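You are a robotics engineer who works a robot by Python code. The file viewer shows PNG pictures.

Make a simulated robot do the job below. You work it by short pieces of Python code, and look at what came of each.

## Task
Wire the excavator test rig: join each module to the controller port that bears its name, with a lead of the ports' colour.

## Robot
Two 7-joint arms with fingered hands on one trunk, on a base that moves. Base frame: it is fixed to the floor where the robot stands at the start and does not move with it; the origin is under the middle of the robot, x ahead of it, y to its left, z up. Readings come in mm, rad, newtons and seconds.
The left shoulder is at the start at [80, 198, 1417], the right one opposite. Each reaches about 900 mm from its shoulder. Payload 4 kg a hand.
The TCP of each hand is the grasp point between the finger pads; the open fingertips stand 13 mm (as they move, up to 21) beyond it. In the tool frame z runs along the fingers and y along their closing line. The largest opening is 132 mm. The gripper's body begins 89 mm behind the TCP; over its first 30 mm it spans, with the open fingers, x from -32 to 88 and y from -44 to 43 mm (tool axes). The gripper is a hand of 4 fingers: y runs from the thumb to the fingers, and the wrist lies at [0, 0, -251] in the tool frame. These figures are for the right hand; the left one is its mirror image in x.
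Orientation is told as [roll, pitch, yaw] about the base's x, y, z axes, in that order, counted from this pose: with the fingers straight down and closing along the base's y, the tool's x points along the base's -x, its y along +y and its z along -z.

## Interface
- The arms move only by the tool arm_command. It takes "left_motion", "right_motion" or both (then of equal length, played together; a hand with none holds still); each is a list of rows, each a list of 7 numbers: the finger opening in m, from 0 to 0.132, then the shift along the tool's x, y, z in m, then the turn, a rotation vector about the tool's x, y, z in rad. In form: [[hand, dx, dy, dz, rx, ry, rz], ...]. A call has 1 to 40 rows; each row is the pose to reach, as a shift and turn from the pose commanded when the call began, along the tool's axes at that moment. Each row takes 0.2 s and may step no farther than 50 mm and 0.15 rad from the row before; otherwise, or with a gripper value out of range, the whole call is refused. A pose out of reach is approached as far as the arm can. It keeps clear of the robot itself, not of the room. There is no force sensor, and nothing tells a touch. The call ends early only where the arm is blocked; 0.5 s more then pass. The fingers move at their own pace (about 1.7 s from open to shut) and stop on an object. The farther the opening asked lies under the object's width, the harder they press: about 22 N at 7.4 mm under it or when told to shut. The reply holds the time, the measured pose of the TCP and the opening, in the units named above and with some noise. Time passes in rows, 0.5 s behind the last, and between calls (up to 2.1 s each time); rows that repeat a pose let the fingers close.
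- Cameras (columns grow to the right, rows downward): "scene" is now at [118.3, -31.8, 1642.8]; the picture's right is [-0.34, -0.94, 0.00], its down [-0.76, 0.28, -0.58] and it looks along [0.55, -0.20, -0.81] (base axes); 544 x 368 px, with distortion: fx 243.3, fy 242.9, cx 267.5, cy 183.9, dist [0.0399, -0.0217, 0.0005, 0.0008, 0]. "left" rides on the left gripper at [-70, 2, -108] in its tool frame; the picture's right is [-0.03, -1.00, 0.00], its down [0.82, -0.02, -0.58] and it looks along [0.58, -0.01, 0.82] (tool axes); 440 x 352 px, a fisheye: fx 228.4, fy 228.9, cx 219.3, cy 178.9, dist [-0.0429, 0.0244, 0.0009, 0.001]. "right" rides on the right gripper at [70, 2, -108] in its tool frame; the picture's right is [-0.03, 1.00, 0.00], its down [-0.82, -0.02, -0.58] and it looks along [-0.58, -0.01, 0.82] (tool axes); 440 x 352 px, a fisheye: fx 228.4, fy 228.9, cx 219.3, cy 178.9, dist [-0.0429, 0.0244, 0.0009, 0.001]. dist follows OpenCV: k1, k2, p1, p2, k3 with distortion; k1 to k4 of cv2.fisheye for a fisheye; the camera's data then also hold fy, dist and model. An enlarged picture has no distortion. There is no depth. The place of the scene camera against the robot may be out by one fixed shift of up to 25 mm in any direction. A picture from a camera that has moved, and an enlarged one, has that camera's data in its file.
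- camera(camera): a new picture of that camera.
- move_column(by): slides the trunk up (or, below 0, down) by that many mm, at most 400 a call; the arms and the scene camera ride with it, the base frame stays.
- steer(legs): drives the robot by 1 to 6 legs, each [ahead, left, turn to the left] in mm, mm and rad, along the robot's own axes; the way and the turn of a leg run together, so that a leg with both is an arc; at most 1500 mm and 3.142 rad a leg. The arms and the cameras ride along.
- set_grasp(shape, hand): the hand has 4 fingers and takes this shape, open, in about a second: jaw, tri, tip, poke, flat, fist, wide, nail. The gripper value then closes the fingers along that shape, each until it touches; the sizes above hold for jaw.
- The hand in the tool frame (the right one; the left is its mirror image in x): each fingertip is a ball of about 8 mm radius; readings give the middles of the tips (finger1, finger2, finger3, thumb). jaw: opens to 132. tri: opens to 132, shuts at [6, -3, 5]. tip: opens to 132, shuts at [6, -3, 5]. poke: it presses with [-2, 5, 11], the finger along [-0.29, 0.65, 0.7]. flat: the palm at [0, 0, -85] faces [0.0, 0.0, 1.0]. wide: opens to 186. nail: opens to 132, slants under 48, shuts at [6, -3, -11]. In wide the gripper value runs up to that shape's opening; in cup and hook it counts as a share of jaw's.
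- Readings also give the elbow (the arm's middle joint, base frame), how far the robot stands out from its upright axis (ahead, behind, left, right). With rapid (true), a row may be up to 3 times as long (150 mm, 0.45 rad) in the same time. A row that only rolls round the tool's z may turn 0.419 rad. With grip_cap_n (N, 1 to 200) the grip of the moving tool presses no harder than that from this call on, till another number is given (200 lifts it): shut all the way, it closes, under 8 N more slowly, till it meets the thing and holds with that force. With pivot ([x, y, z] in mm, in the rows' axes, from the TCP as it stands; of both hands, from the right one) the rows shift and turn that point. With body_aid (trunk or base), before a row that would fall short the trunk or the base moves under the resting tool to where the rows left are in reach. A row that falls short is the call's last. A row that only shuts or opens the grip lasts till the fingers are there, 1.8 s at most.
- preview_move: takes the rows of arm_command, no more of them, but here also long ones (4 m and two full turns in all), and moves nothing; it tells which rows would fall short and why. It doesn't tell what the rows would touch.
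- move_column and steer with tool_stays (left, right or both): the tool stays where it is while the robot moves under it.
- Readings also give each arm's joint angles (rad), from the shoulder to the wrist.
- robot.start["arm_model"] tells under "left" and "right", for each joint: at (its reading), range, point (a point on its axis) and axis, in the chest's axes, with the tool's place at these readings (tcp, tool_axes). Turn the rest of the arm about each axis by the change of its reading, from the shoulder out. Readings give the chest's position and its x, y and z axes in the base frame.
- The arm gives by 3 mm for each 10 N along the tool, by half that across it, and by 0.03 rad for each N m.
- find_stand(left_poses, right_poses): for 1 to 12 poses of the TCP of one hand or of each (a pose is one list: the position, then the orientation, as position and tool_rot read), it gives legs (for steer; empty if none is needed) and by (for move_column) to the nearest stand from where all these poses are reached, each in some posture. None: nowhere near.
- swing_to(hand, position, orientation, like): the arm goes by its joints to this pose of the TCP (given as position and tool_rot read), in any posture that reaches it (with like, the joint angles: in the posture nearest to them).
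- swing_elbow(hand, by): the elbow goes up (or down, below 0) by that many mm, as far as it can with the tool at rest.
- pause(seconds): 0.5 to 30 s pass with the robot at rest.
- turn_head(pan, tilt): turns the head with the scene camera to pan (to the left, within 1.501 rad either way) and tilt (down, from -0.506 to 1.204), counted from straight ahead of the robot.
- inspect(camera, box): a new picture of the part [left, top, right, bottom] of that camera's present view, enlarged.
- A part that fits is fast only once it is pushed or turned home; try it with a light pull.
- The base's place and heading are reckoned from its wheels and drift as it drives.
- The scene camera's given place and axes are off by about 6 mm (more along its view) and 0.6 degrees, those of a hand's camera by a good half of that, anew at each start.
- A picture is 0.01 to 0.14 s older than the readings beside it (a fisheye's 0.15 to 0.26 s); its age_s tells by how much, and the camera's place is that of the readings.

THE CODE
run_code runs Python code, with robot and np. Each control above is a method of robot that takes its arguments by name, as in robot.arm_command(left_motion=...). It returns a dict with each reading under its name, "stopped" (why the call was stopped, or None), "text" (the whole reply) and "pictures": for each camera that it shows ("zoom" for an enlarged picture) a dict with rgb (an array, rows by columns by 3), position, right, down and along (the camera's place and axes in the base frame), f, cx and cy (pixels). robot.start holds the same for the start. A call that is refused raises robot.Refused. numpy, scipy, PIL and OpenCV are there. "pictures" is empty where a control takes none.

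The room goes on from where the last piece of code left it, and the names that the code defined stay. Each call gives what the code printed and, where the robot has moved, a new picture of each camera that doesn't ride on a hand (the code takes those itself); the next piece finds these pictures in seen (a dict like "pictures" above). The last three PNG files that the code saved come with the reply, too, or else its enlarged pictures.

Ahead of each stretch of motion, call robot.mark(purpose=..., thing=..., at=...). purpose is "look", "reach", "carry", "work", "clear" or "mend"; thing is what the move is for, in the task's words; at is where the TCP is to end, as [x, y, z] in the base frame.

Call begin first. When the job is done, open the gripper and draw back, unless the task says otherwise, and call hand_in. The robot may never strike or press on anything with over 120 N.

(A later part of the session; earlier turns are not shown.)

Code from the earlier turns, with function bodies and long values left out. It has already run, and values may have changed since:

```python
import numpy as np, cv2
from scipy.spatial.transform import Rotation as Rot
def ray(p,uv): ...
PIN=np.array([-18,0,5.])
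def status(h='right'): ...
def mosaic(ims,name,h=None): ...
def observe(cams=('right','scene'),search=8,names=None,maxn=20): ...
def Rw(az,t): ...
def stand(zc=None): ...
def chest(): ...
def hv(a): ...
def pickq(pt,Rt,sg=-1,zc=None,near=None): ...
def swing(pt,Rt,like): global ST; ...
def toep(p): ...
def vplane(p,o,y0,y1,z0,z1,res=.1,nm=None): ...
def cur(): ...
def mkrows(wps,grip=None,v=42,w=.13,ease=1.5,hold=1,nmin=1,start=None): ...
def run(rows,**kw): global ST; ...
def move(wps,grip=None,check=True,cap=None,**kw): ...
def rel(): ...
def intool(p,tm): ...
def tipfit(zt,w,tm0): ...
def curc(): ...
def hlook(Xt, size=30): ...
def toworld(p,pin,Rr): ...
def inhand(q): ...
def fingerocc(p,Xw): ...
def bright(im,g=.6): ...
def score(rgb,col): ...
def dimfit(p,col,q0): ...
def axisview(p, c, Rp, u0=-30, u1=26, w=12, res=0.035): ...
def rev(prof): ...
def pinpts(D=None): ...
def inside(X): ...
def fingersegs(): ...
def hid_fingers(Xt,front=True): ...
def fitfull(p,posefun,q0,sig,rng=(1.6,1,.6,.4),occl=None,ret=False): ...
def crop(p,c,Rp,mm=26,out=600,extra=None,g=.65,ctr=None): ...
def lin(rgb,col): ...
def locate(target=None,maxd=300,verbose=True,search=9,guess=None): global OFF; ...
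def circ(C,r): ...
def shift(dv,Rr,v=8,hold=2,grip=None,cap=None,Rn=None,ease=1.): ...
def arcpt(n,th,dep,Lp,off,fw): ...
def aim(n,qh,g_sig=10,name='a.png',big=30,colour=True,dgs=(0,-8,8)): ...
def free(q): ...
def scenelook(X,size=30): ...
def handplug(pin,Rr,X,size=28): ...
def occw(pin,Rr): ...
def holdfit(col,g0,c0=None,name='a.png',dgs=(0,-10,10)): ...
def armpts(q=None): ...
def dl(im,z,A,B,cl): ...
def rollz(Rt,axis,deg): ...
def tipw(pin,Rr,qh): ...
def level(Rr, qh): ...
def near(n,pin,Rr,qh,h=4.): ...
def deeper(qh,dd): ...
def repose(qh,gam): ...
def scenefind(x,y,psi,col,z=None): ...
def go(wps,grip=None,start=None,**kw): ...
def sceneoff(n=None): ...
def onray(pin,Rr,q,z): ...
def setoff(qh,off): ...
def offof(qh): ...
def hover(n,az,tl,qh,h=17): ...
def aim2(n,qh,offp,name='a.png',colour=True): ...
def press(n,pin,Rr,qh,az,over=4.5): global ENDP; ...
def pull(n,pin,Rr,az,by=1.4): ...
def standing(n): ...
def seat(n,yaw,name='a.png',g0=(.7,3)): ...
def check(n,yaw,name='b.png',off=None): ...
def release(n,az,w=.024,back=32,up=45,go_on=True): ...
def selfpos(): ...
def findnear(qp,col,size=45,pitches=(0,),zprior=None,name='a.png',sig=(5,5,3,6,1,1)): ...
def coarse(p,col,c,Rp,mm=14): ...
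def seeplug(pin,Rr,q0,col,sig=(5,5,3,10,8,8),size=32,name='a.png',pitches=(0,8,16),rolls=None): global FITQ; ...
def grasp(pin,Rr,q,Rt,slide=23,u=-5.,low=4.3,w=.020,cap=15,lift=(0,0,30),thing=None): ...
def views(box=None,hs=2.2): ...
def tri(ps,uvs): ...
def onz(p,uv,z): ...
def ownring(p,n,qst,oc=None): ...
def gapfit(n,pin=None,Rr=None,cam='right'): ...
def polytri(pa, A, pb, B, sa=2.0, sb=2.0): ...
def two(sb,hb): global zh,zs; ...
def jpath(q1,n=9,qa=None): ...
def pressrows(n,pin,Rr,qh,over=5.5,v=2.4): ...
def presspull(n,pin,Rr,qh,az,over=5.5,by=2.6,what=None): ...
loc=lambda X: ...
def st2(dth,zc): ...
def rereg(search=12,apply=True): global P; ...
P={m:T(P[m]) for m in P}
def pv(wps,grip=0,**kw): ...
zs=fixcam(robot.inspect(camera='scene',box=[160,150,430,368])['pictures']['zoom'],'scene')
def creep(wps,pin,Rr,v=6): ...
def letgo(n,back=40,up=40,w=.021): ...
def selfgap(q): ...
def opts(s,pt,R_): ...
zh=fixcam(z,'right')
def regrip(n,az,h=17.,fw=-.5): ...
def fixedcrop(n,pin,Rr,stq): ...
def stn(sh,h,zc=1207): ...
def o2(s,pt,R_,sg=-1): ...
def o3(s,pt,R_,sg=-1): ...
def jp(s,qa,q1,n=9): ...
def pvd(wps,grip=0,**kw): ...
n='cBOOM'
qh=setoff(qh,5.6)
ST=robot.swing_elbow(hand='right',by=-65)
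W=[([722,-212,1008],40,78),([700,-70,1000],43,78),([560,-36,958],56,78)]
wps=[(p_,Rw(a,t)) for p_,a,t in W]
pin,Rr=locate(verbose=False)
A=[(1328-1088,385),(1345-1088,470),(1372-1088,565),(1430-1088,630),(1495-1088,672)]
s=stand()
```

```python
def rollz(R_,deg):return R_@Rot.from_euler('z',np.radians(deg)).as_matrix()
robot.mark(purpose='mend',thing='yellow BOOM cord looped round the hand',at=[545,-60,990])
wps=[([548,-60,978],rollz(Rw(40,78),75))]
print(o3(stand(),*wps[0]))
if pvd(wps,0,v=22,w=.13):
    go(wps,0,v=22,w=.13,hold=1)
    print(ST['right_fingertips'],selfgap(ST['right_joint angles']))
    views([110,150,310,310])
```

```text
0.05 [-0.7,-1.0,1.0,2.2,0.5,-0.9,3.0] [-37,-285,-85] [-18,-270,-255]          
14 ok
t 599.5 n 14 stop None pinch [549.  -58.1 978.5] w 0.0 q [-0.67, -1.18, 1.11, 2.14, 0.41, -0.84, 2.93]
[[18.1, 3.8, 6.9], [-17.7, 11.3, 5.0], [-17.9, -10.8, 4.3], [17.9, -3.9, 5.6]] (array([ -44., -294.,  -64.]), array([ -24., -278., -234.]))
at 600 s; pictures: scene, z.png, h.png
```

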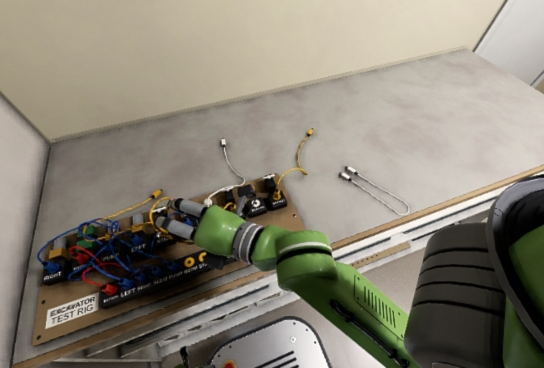

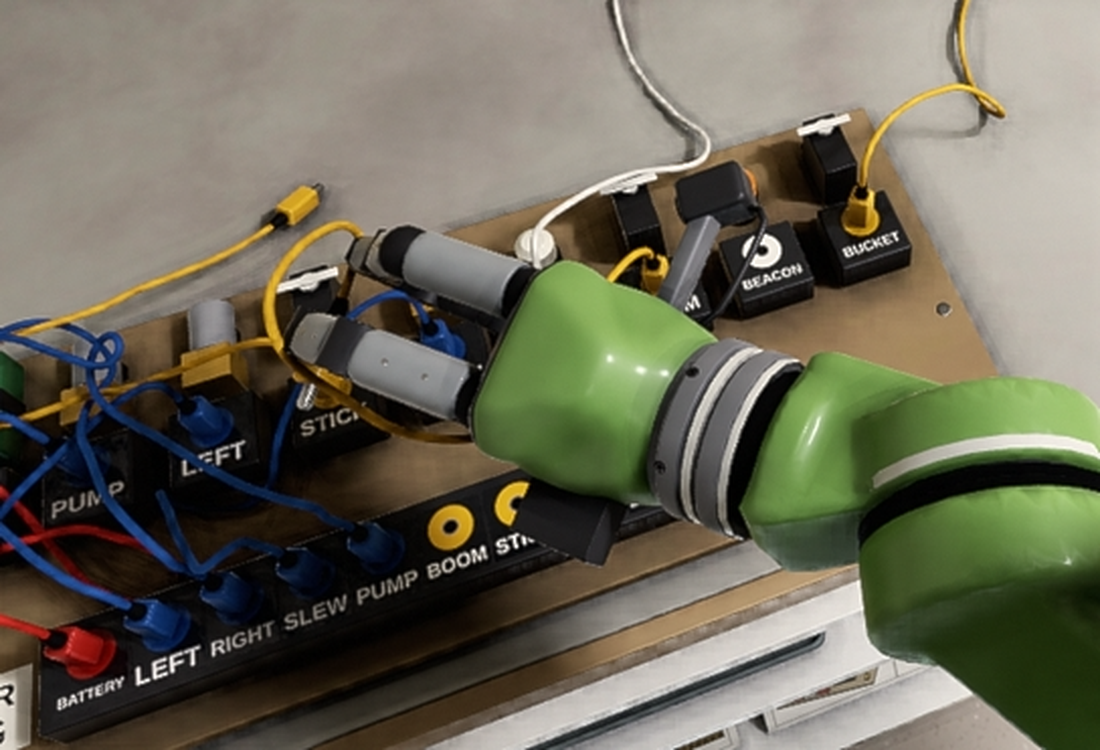

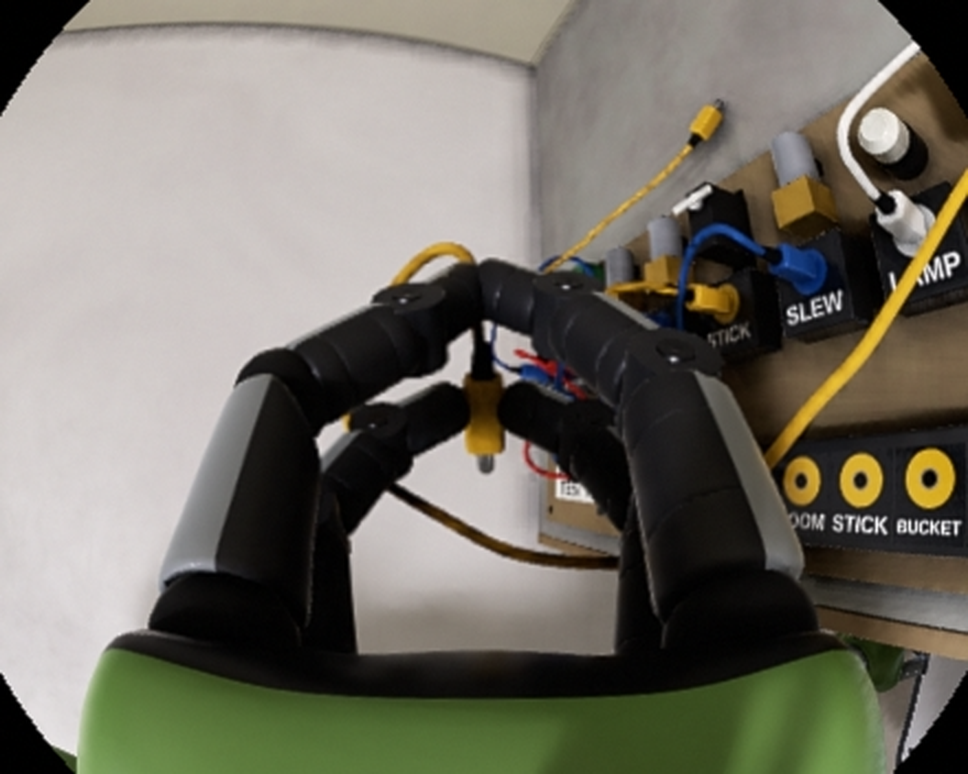

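```python
M=P['mBOOM']+[0,0,36]
for zc in(1163,1240,1320):
    print('chest',zc)
    for p_,a,t,r in[([580,-105,945],15,50,20),([570,-130,975],10,50,20),([580,-140,980],10,35,10),([590,-130,1010],10,40,10),([560,-150,1010],0,55,10)]:
        R_=rollz(Rw(a,t),r);v_=(M-p_);v_/=np.linalg.norm(v_)
        print('  ',p_,a,t,(v_@R_).round(2),o3(stand(zc),p_,R_))
```

```text
chest 1163
   [580, -105, 945] 15 50 [-0.19  0.87  0.45] 0.14 [-0.9,-0.9,1.4,1.8,0.2,-1.9,2.9] [-9,-297,-104] [68,-208,-229]           
   [570, -130, 975] 10 50 [-0.29  0.66  0.69] 0.05 [-0.9,-1.0,1.6,1.8,0.2,-2.0,3.0] [-14,-306,-89] [64,-213,-211]           
   [580, -140, 980] 10 35 [-0.3   0.5   0.81] -                                                                             
   [590, -130, 1010] 10 40 [-0.47  0.5   0.73] -                                                                             
   [560, -150, 1010] 0 55 [-0.51  0.37  0.78] 0.01 [-1.0,-1.0,1.6,1.8,0.0,-2.1,3.0] [2,-320,-87] [68,-213,-204]             
chest 1240
   [580, -105, 945] 15 50 [-0.19  0.87  0.45] 0.18 [-0.9,-0.9,1.2,1.9,0.1,-1.6,2.8] [-8,-296,-105] [47,-233,-254]           
   [570, -130, 975] 10 50 [-0.29  0.66  0.69] 0.08 [-0.9,-1.0,1.3,1.9,0.1,-1.7,2.9] [-14,-306,-89] [41,-240,-238]           
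   [580, -140, 980] 10 35 [-0.3   0.5   0.81] 0.15 [-0.7,-0.8,1.4,1.7,0.5,-2.2,2.8] [-10,-273,-122] [92,-185,-229]          
   [590, -130, 1010] 10 40 [-0.47  0.5   0.73] 0.17 [-0.8,-0.7,1.5,1.7,0.5,-2.2,2.8] [-6,-275,-123] [96,-180,-223]           
   [560, -150, 1010] 0 55 [-0.51  0.37  0.78] 0.01 [-1.0,-0.7,1.0,2.1,0.0,-2.1,3.0] [23,-285,-132] [68,-213,-281]           
chest 1320
   [580, -105, 945] 15 50 [-0.19  0.87  0.45] 0.19 [-0.9,-0.8,0.9,1.8,-0.0,-1.4,2.8] [-3,-290,-114] [33,-249,-277]          
   [570, -130, 975] 10 50 [-0.29  0.66  0.69] 0.09 [-0.9,-0.8,0.9,2.0,-0.0,-1.5,2.9] [-3,-293,-112] [29,-255,-276]          
   [580, -140, 980] 10 35 [-0.3   0.5   0.81] 0.29 [-0.7,-0.9,1.3,1.6,0.4,-1.9,2.7] [-19,-280,-109] [62,-211,-243]          
   [590, -130, 1010] 10 40 [-0.47  0.5   0.73] 0.28 [-0.8,-0.9,1.4,1.7,0.3,-1.8,2.7] [-16,-285,-108] [65,-209,-239]          
   [560, -150, 1010] 0 55 [-0.51  0.37  0.78] -
at 600 s; pictures: none, as the robot has not moved
```

```python
wps=[([558,-90,965],rollz(Rw(28,66),30)),([572,-130,955],rollz(Rw(12,52),4))]
print(o3(stand(),*wps[1]))
if pvd(wps,0,v=18,w=.11):
    go(wps,0,v=18,w=.11,hold=2)
    print(ST['right_fingertips'],selfgap(ST['right_joint angles']))
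    views([110,150,310,310])
```

```text
0.35 [-0.9,-0.8,1.3,2.0,0.3,-2.0,2.7] [2,-286,-120] [75,-200,-250]            
14 ok
t 603.2 n 15 stop None pinch [ 572.  -129.1  955.5] w 0.0 q [-0.88, -1.15, 1.62, 1.84, 0.13, -1.8, 2.61]
[[18.1, 3.8, 6.9], [-17.7, 11.3, 5.0], [-17.9, -10.8, 4.3], [17.9, -3.9, 5.6]] (array([ -20., -315.,  -69.]), array([  50., -231., -202.]))
at 603 s; pictures: scene, z.png, h.png
```

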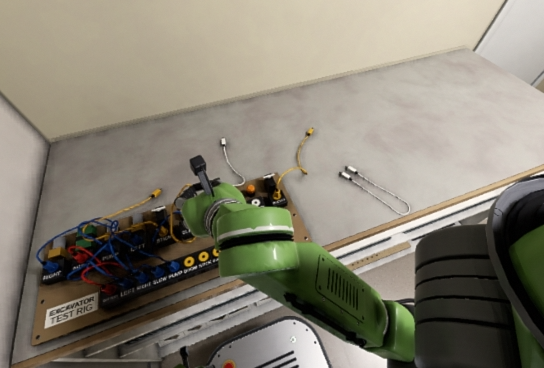

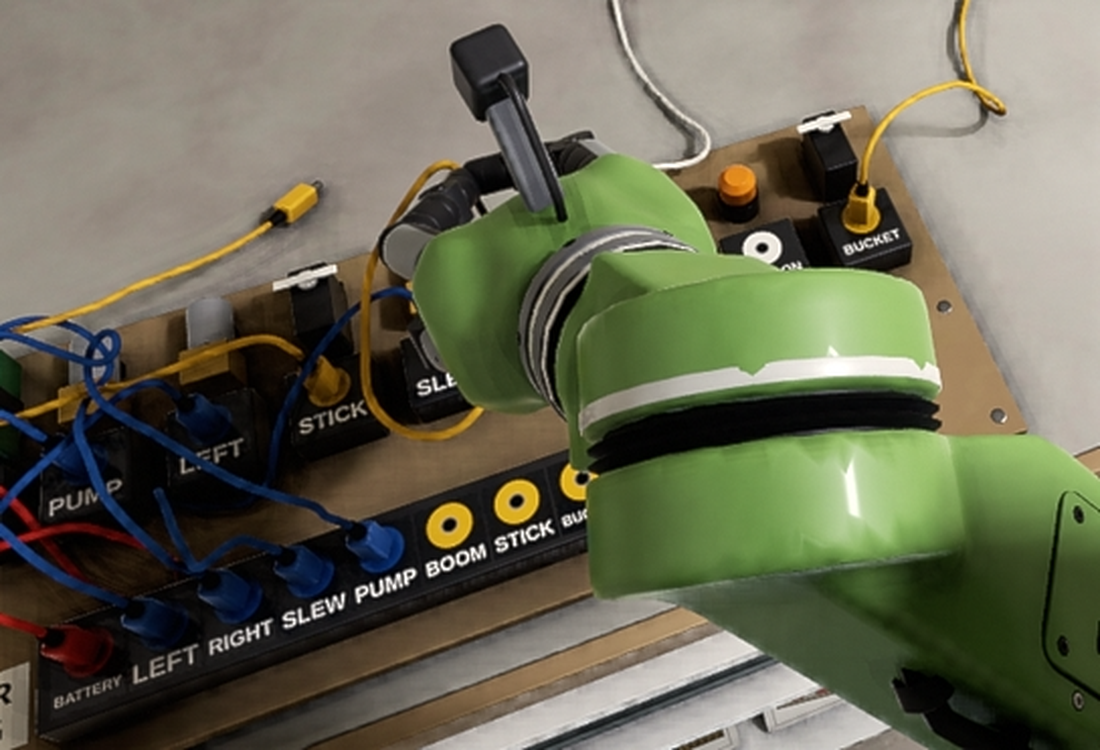

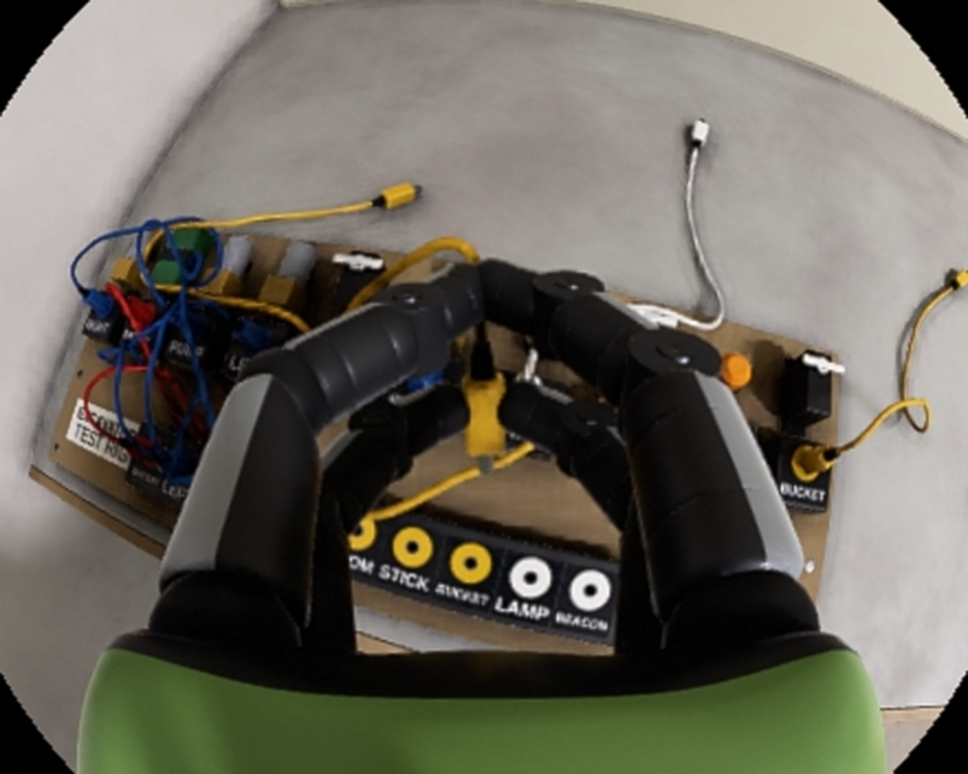

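```python
wps=[([532,-122,925],Rw(20,54)),([522,-105,882],Rw(30,58))]
for w_ in wps:print(o3(stand(),*w_))
if pvd(wps,0,v=15,w=.08):
    go(wps,0,v=15,w=.08,hold=2)
    print(ST['right_fingertips'],selfgap(ST['right_joint angles']))
    views([110,150,310,310])
```

```text
0.31 [-1.0,-0.8,1.0,2.3,0.2,-1.9,2.5] [6,-298,-114] [46,-242,-271]            
0.20 [-0.9,-0.9,0.8,2.4,0.2,-1.5,2.2] [-3,-296,-109] [8,-283,-280]            
10 ok
t 605.4 n 11 stop None pinch [ 520.9 -105.5  881.8] w 0.0 q [-0.9, -1.17, 1.08, 2.19, 0.12, -1.33, 2.2]
[[18.1, 3.8, 6.9], [-17.7, 11.3, 5.0], [-17.9, -10.8, 4.3], [17.9, -3.9, 5.6]] (array([ -18., -318.,  -66.]), array([  -5., -302., -236.]))
at 605 s; pictures: scene, z.png, h.png
```

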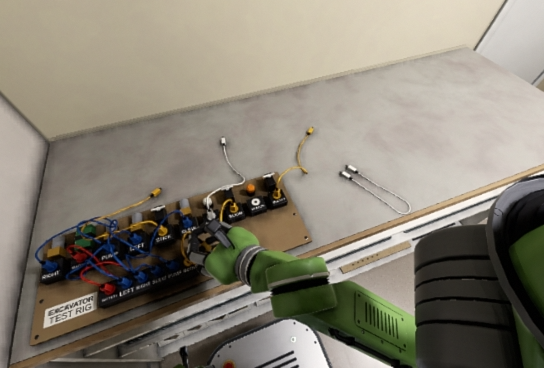

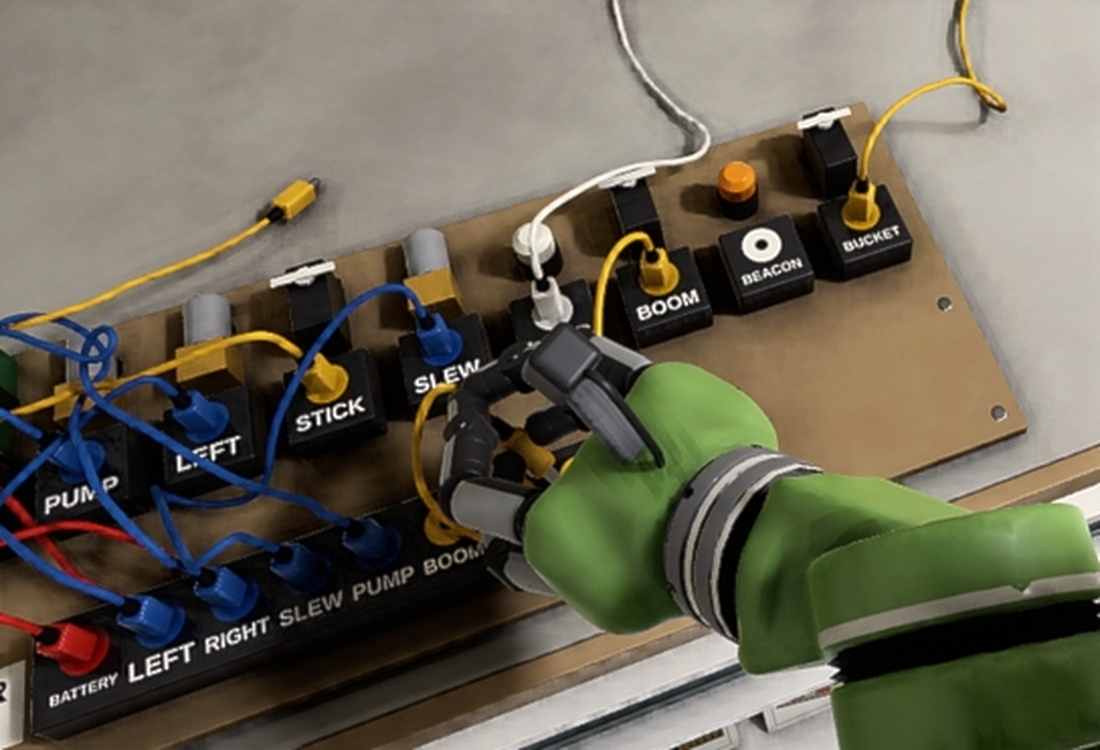

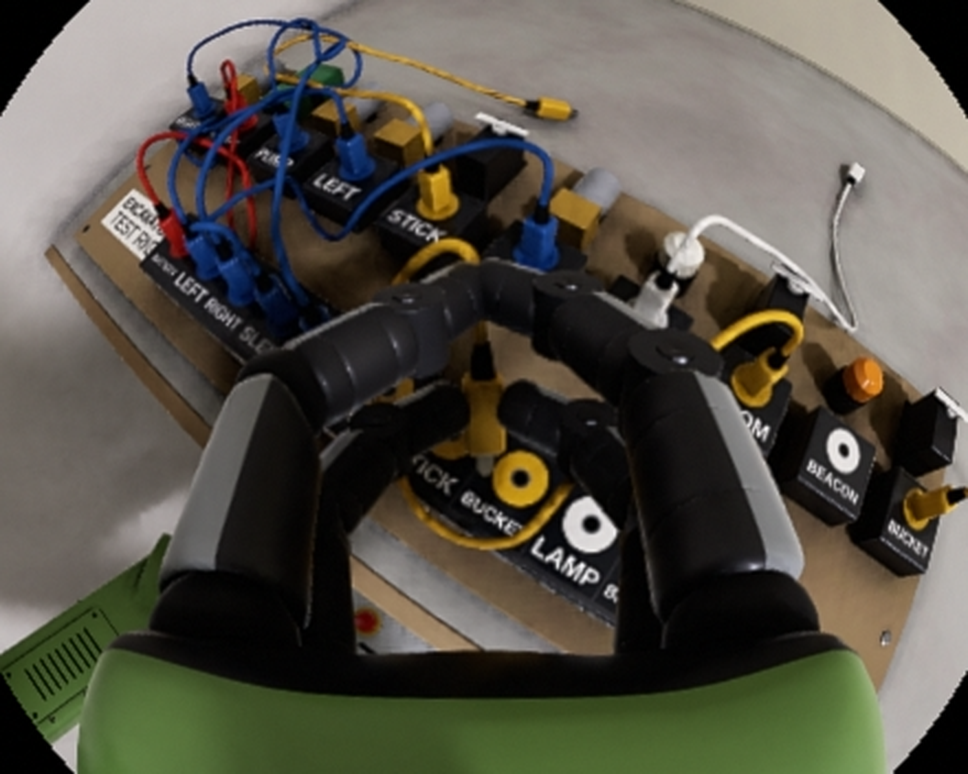

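```python
ST=robot.move_column(by=235);status();print(stand(),cur()[0].round())
views([110,130,310,310])
```

```text
t 609.5 stop None right [525.8, -102.4, 1134.1] [0.01, 1.006, -2.606] w 0.0 q [-0.901, -1.176, 1.096, 2.183, 0.12, -1.328, 2.197]
(179.9, -110.4, np.float64(-0.10398711954608018), 1378.5) [ 521. -105. 1116.]
at 610 s; pictures: scene, z.png, h.png
```

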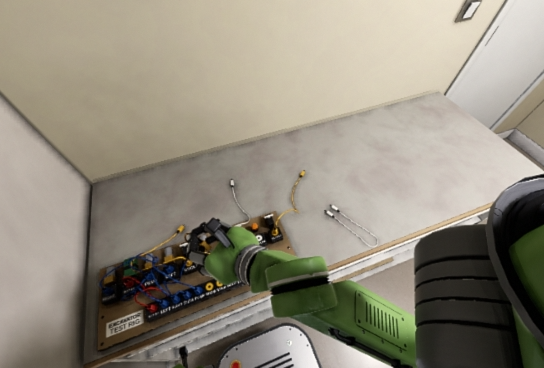

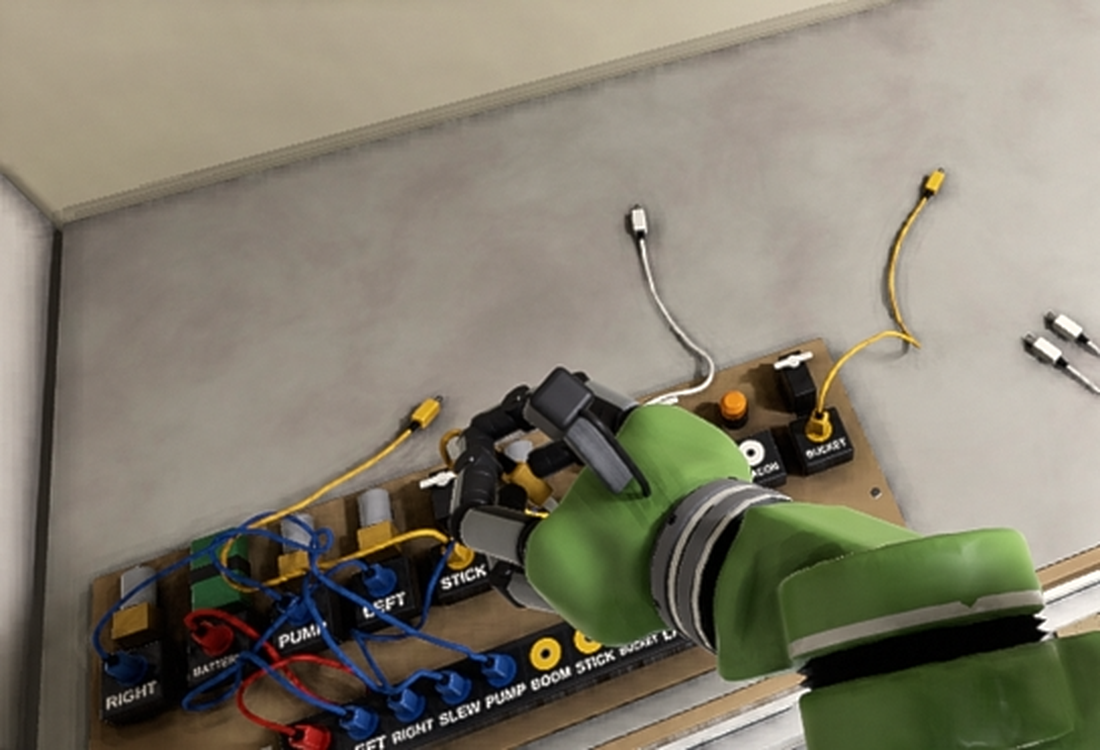

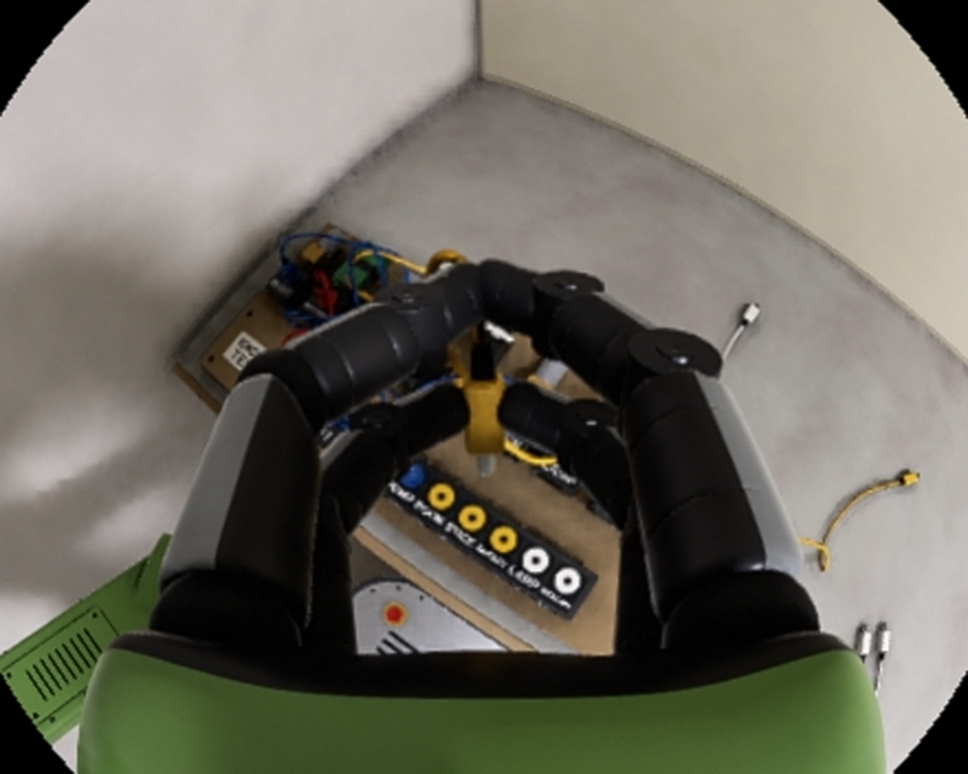

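```python
wps=[([528,-35,1095],Rw(30,60)),([538,38,1022],Rw(34,66))]
for w_ in wps:print(o3(stand(),*w_))
if pvd(wps,0,v=20,w=.08):
    go(wps,0,v=20,w=.08,hold=2)
    print(ST['right_fingertips'],selfgap(ST['right_joint angles']))
    views([90,150,290,330])
```

```text
0.43 [-1.1,-0.7,0.8,2.1,-0.0,-1.5,2.4] [29,-298,-125] [50,-256,-290]          
0.53 [-1.2,-0.5,0.5,2.0,-0.3,-1.1,2.5] [50,-272,-147] [62,-239,-316]          
12 ok
t 612.6 n 13 stop None pinch [ 539.8   38.6 1020.8] w 0.0 q [-1.22, -0.73, 0.87, 1.71, -0.36, -1.0, 2.51]
[[18.1, 3.8, 6.9], [-17.7, 11.3, 5.0], [-17.9, -10.8, 4.3], [17.9, -3.9, 5.6]] (array([  39., -302., -125.]), array([  60., -246., -286.]))
at 613 s; pictures: scene, z.png, h.png
```

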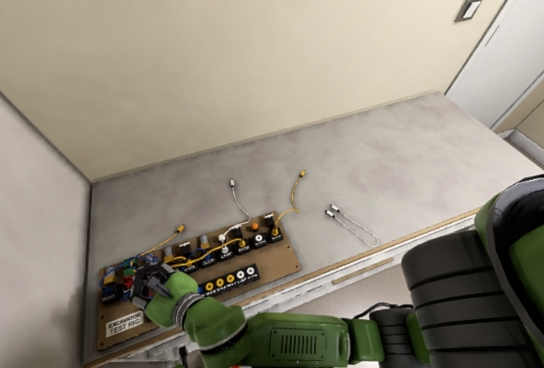

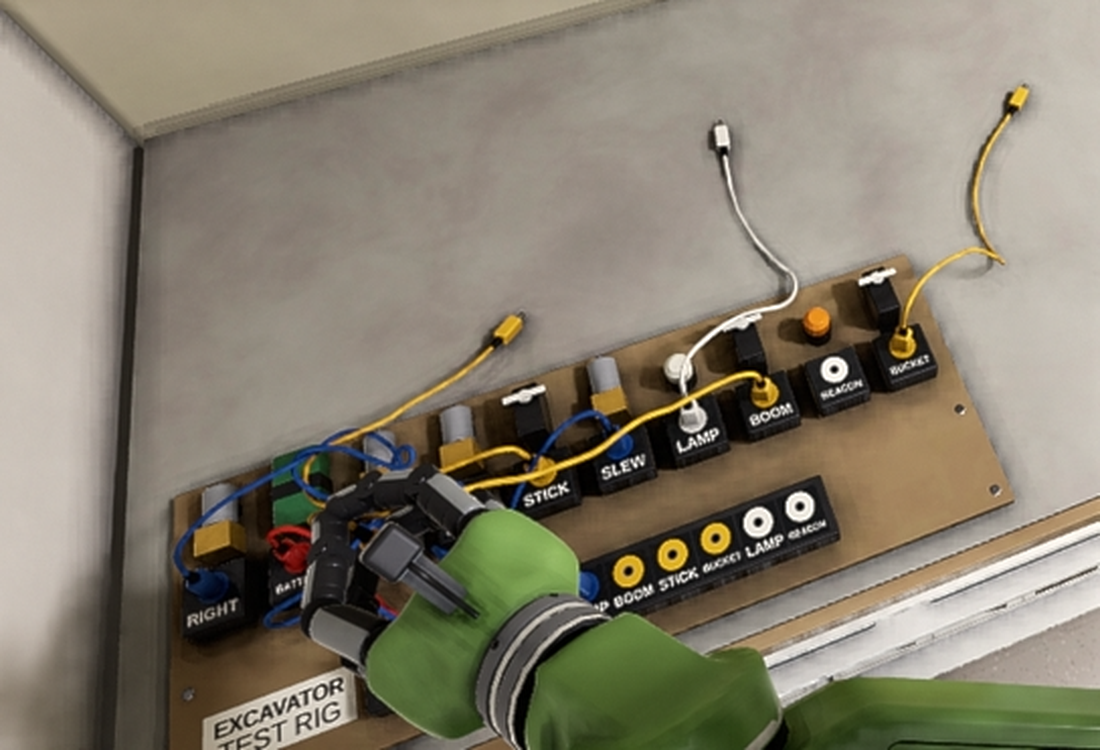

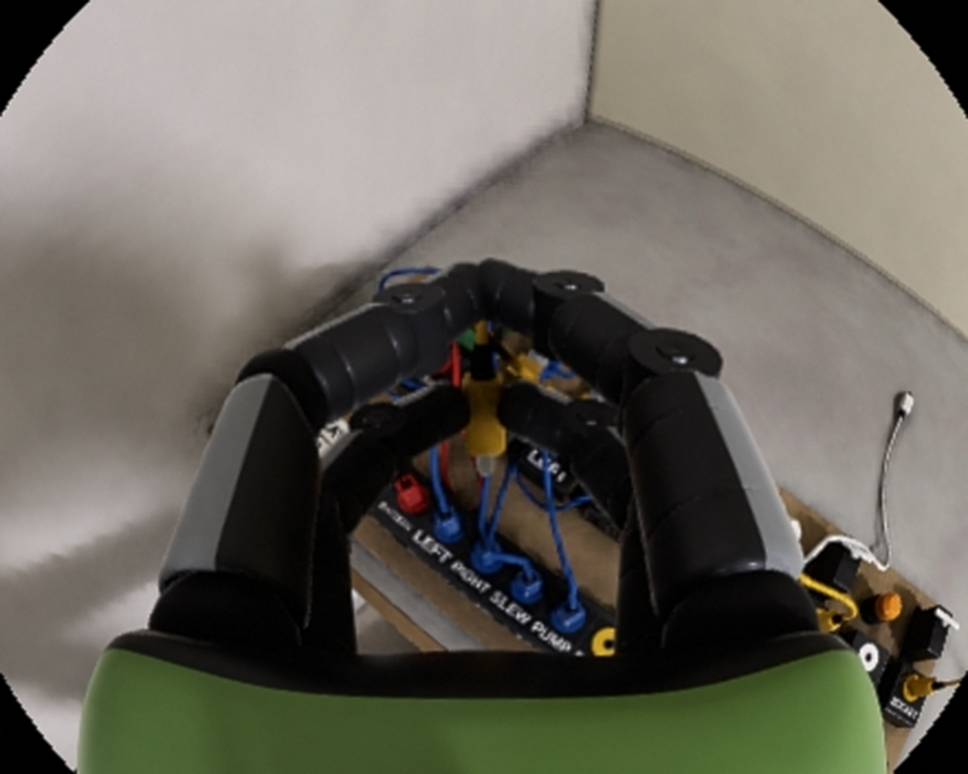

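```python
pin,Rr=curc()
two([125,240,205,294],[150,90,290,230])
```

```text
at 613 s; pictures: a.png
```

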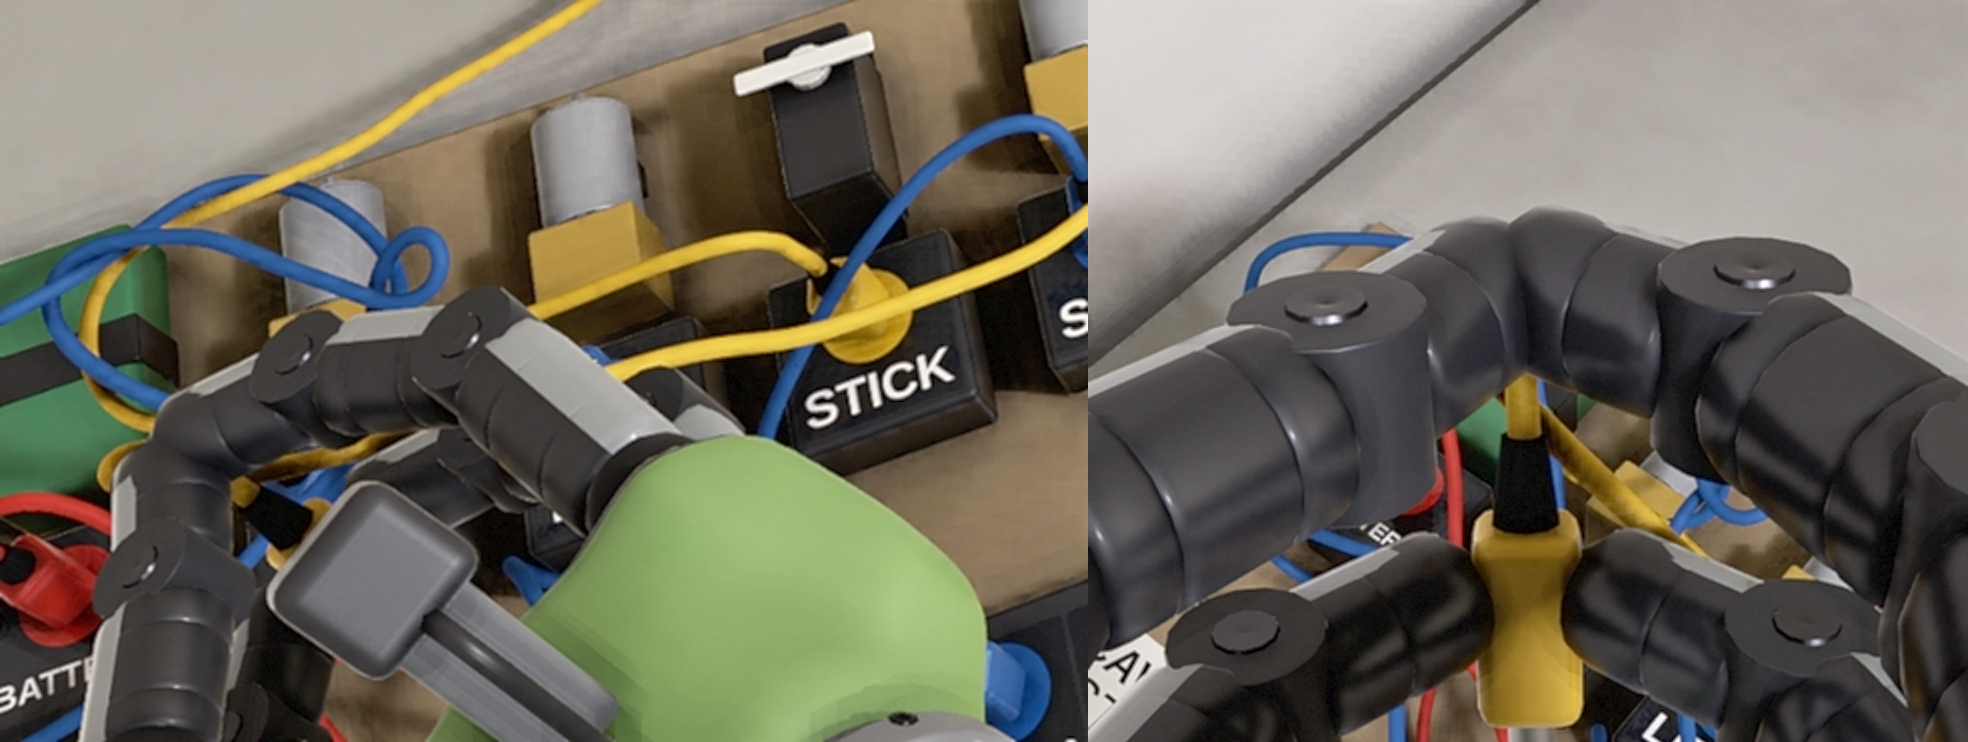

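```python
ST=robot.move_column(by=-85);status();print(stand(),cur()[0].round())
views([90,160,290,330])
```

```text
t 614.2 stop None right [539.4, 39.1, 956.6] [-0.011, 1.155, -2.558] w 0.0 q [-1.215, -0.719, 0.859, 1.717, -0.361, -1.005, 2.512]
(179.7, -110.2, np.float64(-0.10398711954608018), 1293.5) [537.  38. 938.]
at 614 s; pictures: scene, z.png, h.png
```

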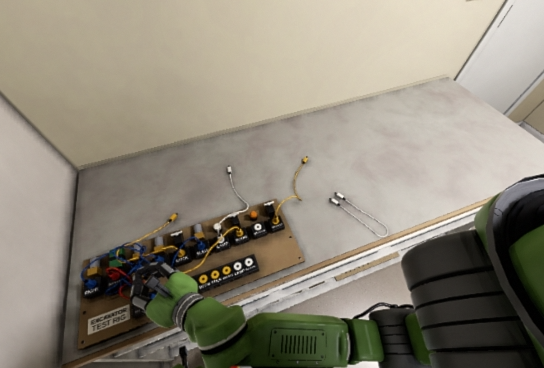

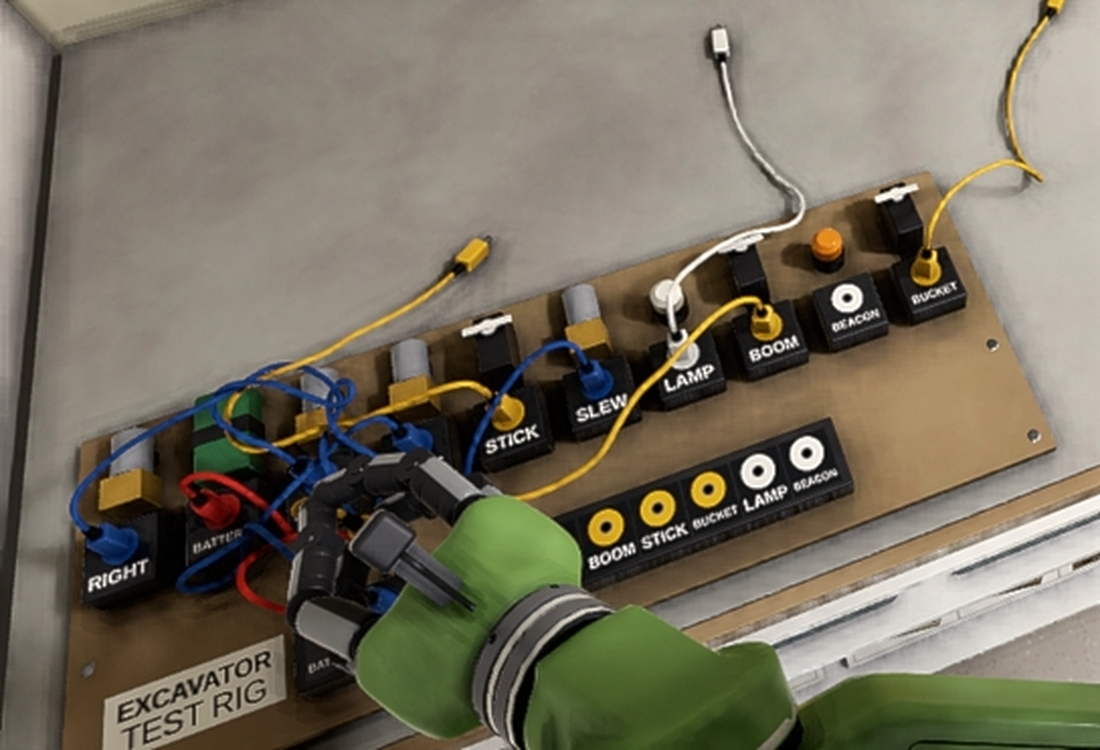

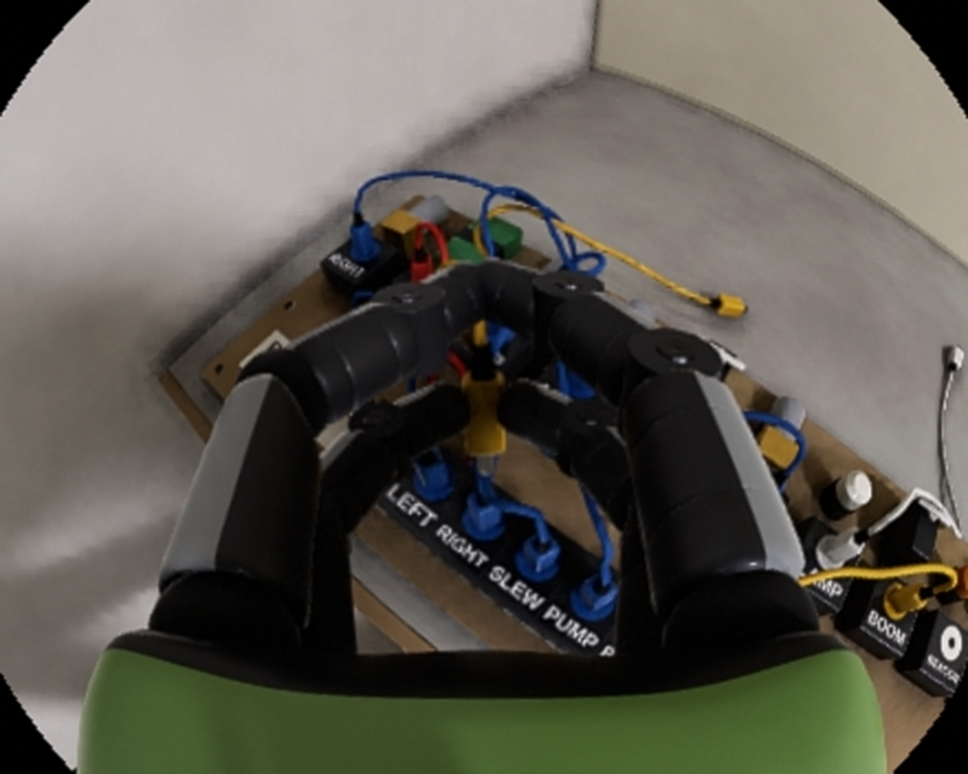

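```python
robot.mark(purpose='carry',thing='yellow BOOM lead, second plug',at=(P[n]+[0,0,17]-Rw(50,78)@PIN).tolist())
for a in(44,50,56):print(a,o3(stand(),P[n]+[0,0,17],Rw(a,77)))
wps=[([530,-15,928],Rw(38,70)),([526,-56,900],Rw(44,75))]
for w_ in wps:print(o3(stand(),*w_))
if pvd(wps,0,v=15,w=.06):
    go(wps,0,v=15,w=.06,hold=2)
    print(ST['right_fingertips'],selfgap(ST['right_joint angles']))
    views([110,180,290,320])
```

```text
44 0.49 [-0.8,-0.6,0.0,2.0,0.9,-0.2,0.8] [9,-262,-138] [-33,-302,-300]           
50 0.51 [-0.6,-0.6,0.2,1.9,1.4,-0.5,0.4] [-5,-253,-135] [-44,-278,-300]          
56 0.48 [-0.4,-0.7,0.3,1.8,1.5,-0.7,0.3] [-17,-242,-131] [-43,-255,-300]         
0.41 [-1.1,-0.7,0.5,2.0,-0.3,-0.8,2.3] [23,-296,-124] [21,-299,-295]          
0.34 [-0.8,-0.8,0.4,2.0,0.4,-0.4,1.3] [-10,-281,-116] [-38,-309,-283]         
10 ok
t 616.4 n 11 stop None pinch [527.3 -56.4 898.3] w 0.0 q [-0.78, -0.98, 0.65, 1.87, 0.44, -0.29, 1.26]
[[18.1, 3.8, 6.9], [-17.7, 11.3, 5.0], [-17.9, -10.8, 4.3], [17.9, -3.9, 5.6]] (array([ -22., -295.,  -94.]), array([ -36., -309., -264.]))
at 616 s; pictures: scene, z.png, h.png
```

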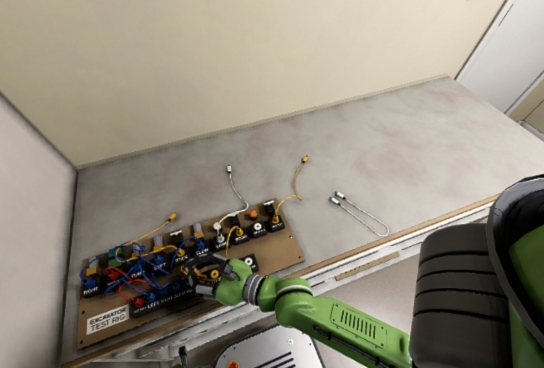

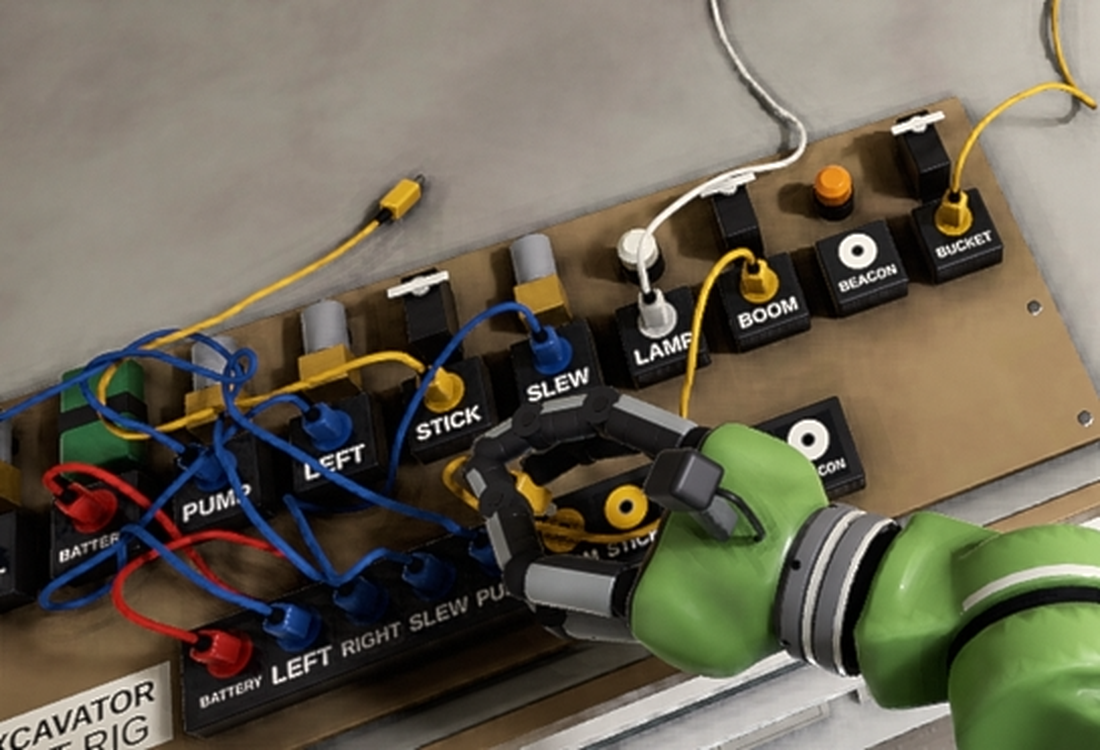

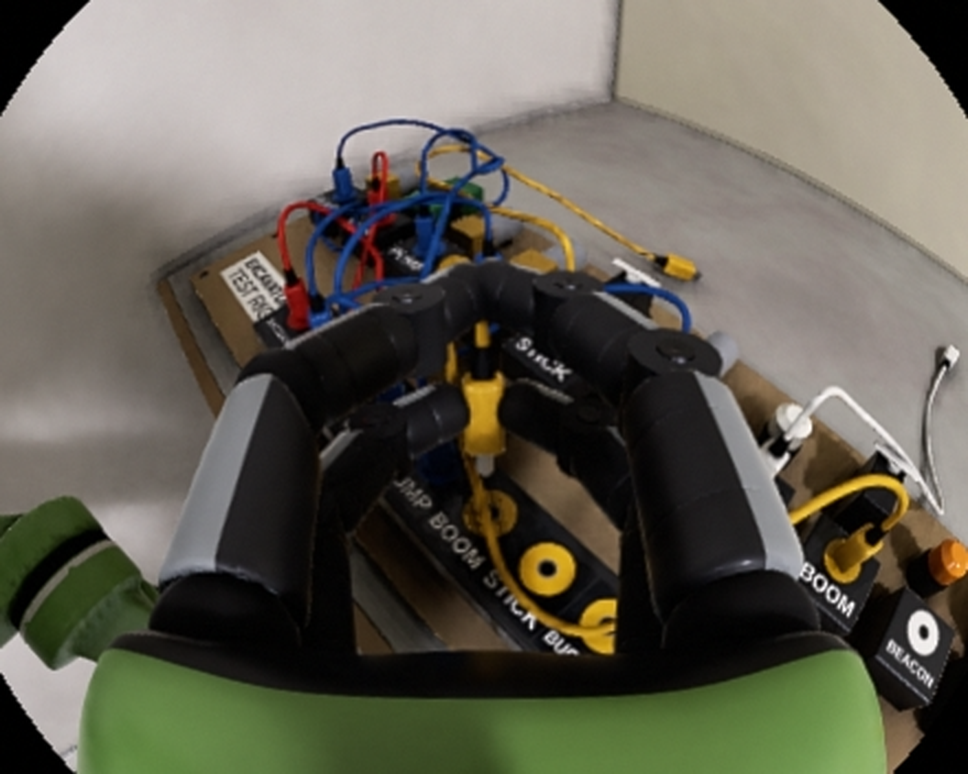

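```python
robot.mark(purpose='mend',thing='slack of the BOOM cord lying on the controller',at=[573,-66,885])
wps=[([560,-54,903],Rw(46,77)),([578,-56,892],Rw(48,78)),([574,-64,866],Rw(50,78))]
for w_ in wps:print(o3(stand(),*w_))
if pvd(wps,0,v=12,w=.06):
    go(wps,0,v=12,w=.06,hold=2)
    print(ST['right_fingertips'],selfgap(ST['right_joint angles']))
    views([130,200,290,320])
```

```text
0.48 [-0.6,-0.7,0.3,2.0,0.9,-0.5,0.9] [-8,-257,-131] [-31,-273,-300]          
0.50 [-0.5,-0.5,0.1,2.1,1.1,-0.6,0.7] [8,-236,-148] [-23,-254,-316]           
0.58 [-0.4,-0.6,0.2,1.9,1.4,-0.7,0.5] [-4,-236,-141] [-26,-246,-311]          
10 ok
t 618.7 n 11 stop None pinch [573.6 -64.6 866.8] w 0.0 q [-0.44, -0.63, 0.3, 1.86, 1.39, -0.64, 0.44]
[[18.1, 3.8, 6.9], [-17.7, 11.3, 5.0], [-17.9, -10.8, 4.3], [17.9, -3.9, 5.6]] (array([ -12., -240., -135.]), array([ -29., -248., -306.]))
at 619 s; pictures: scene, z.png, h.png
```

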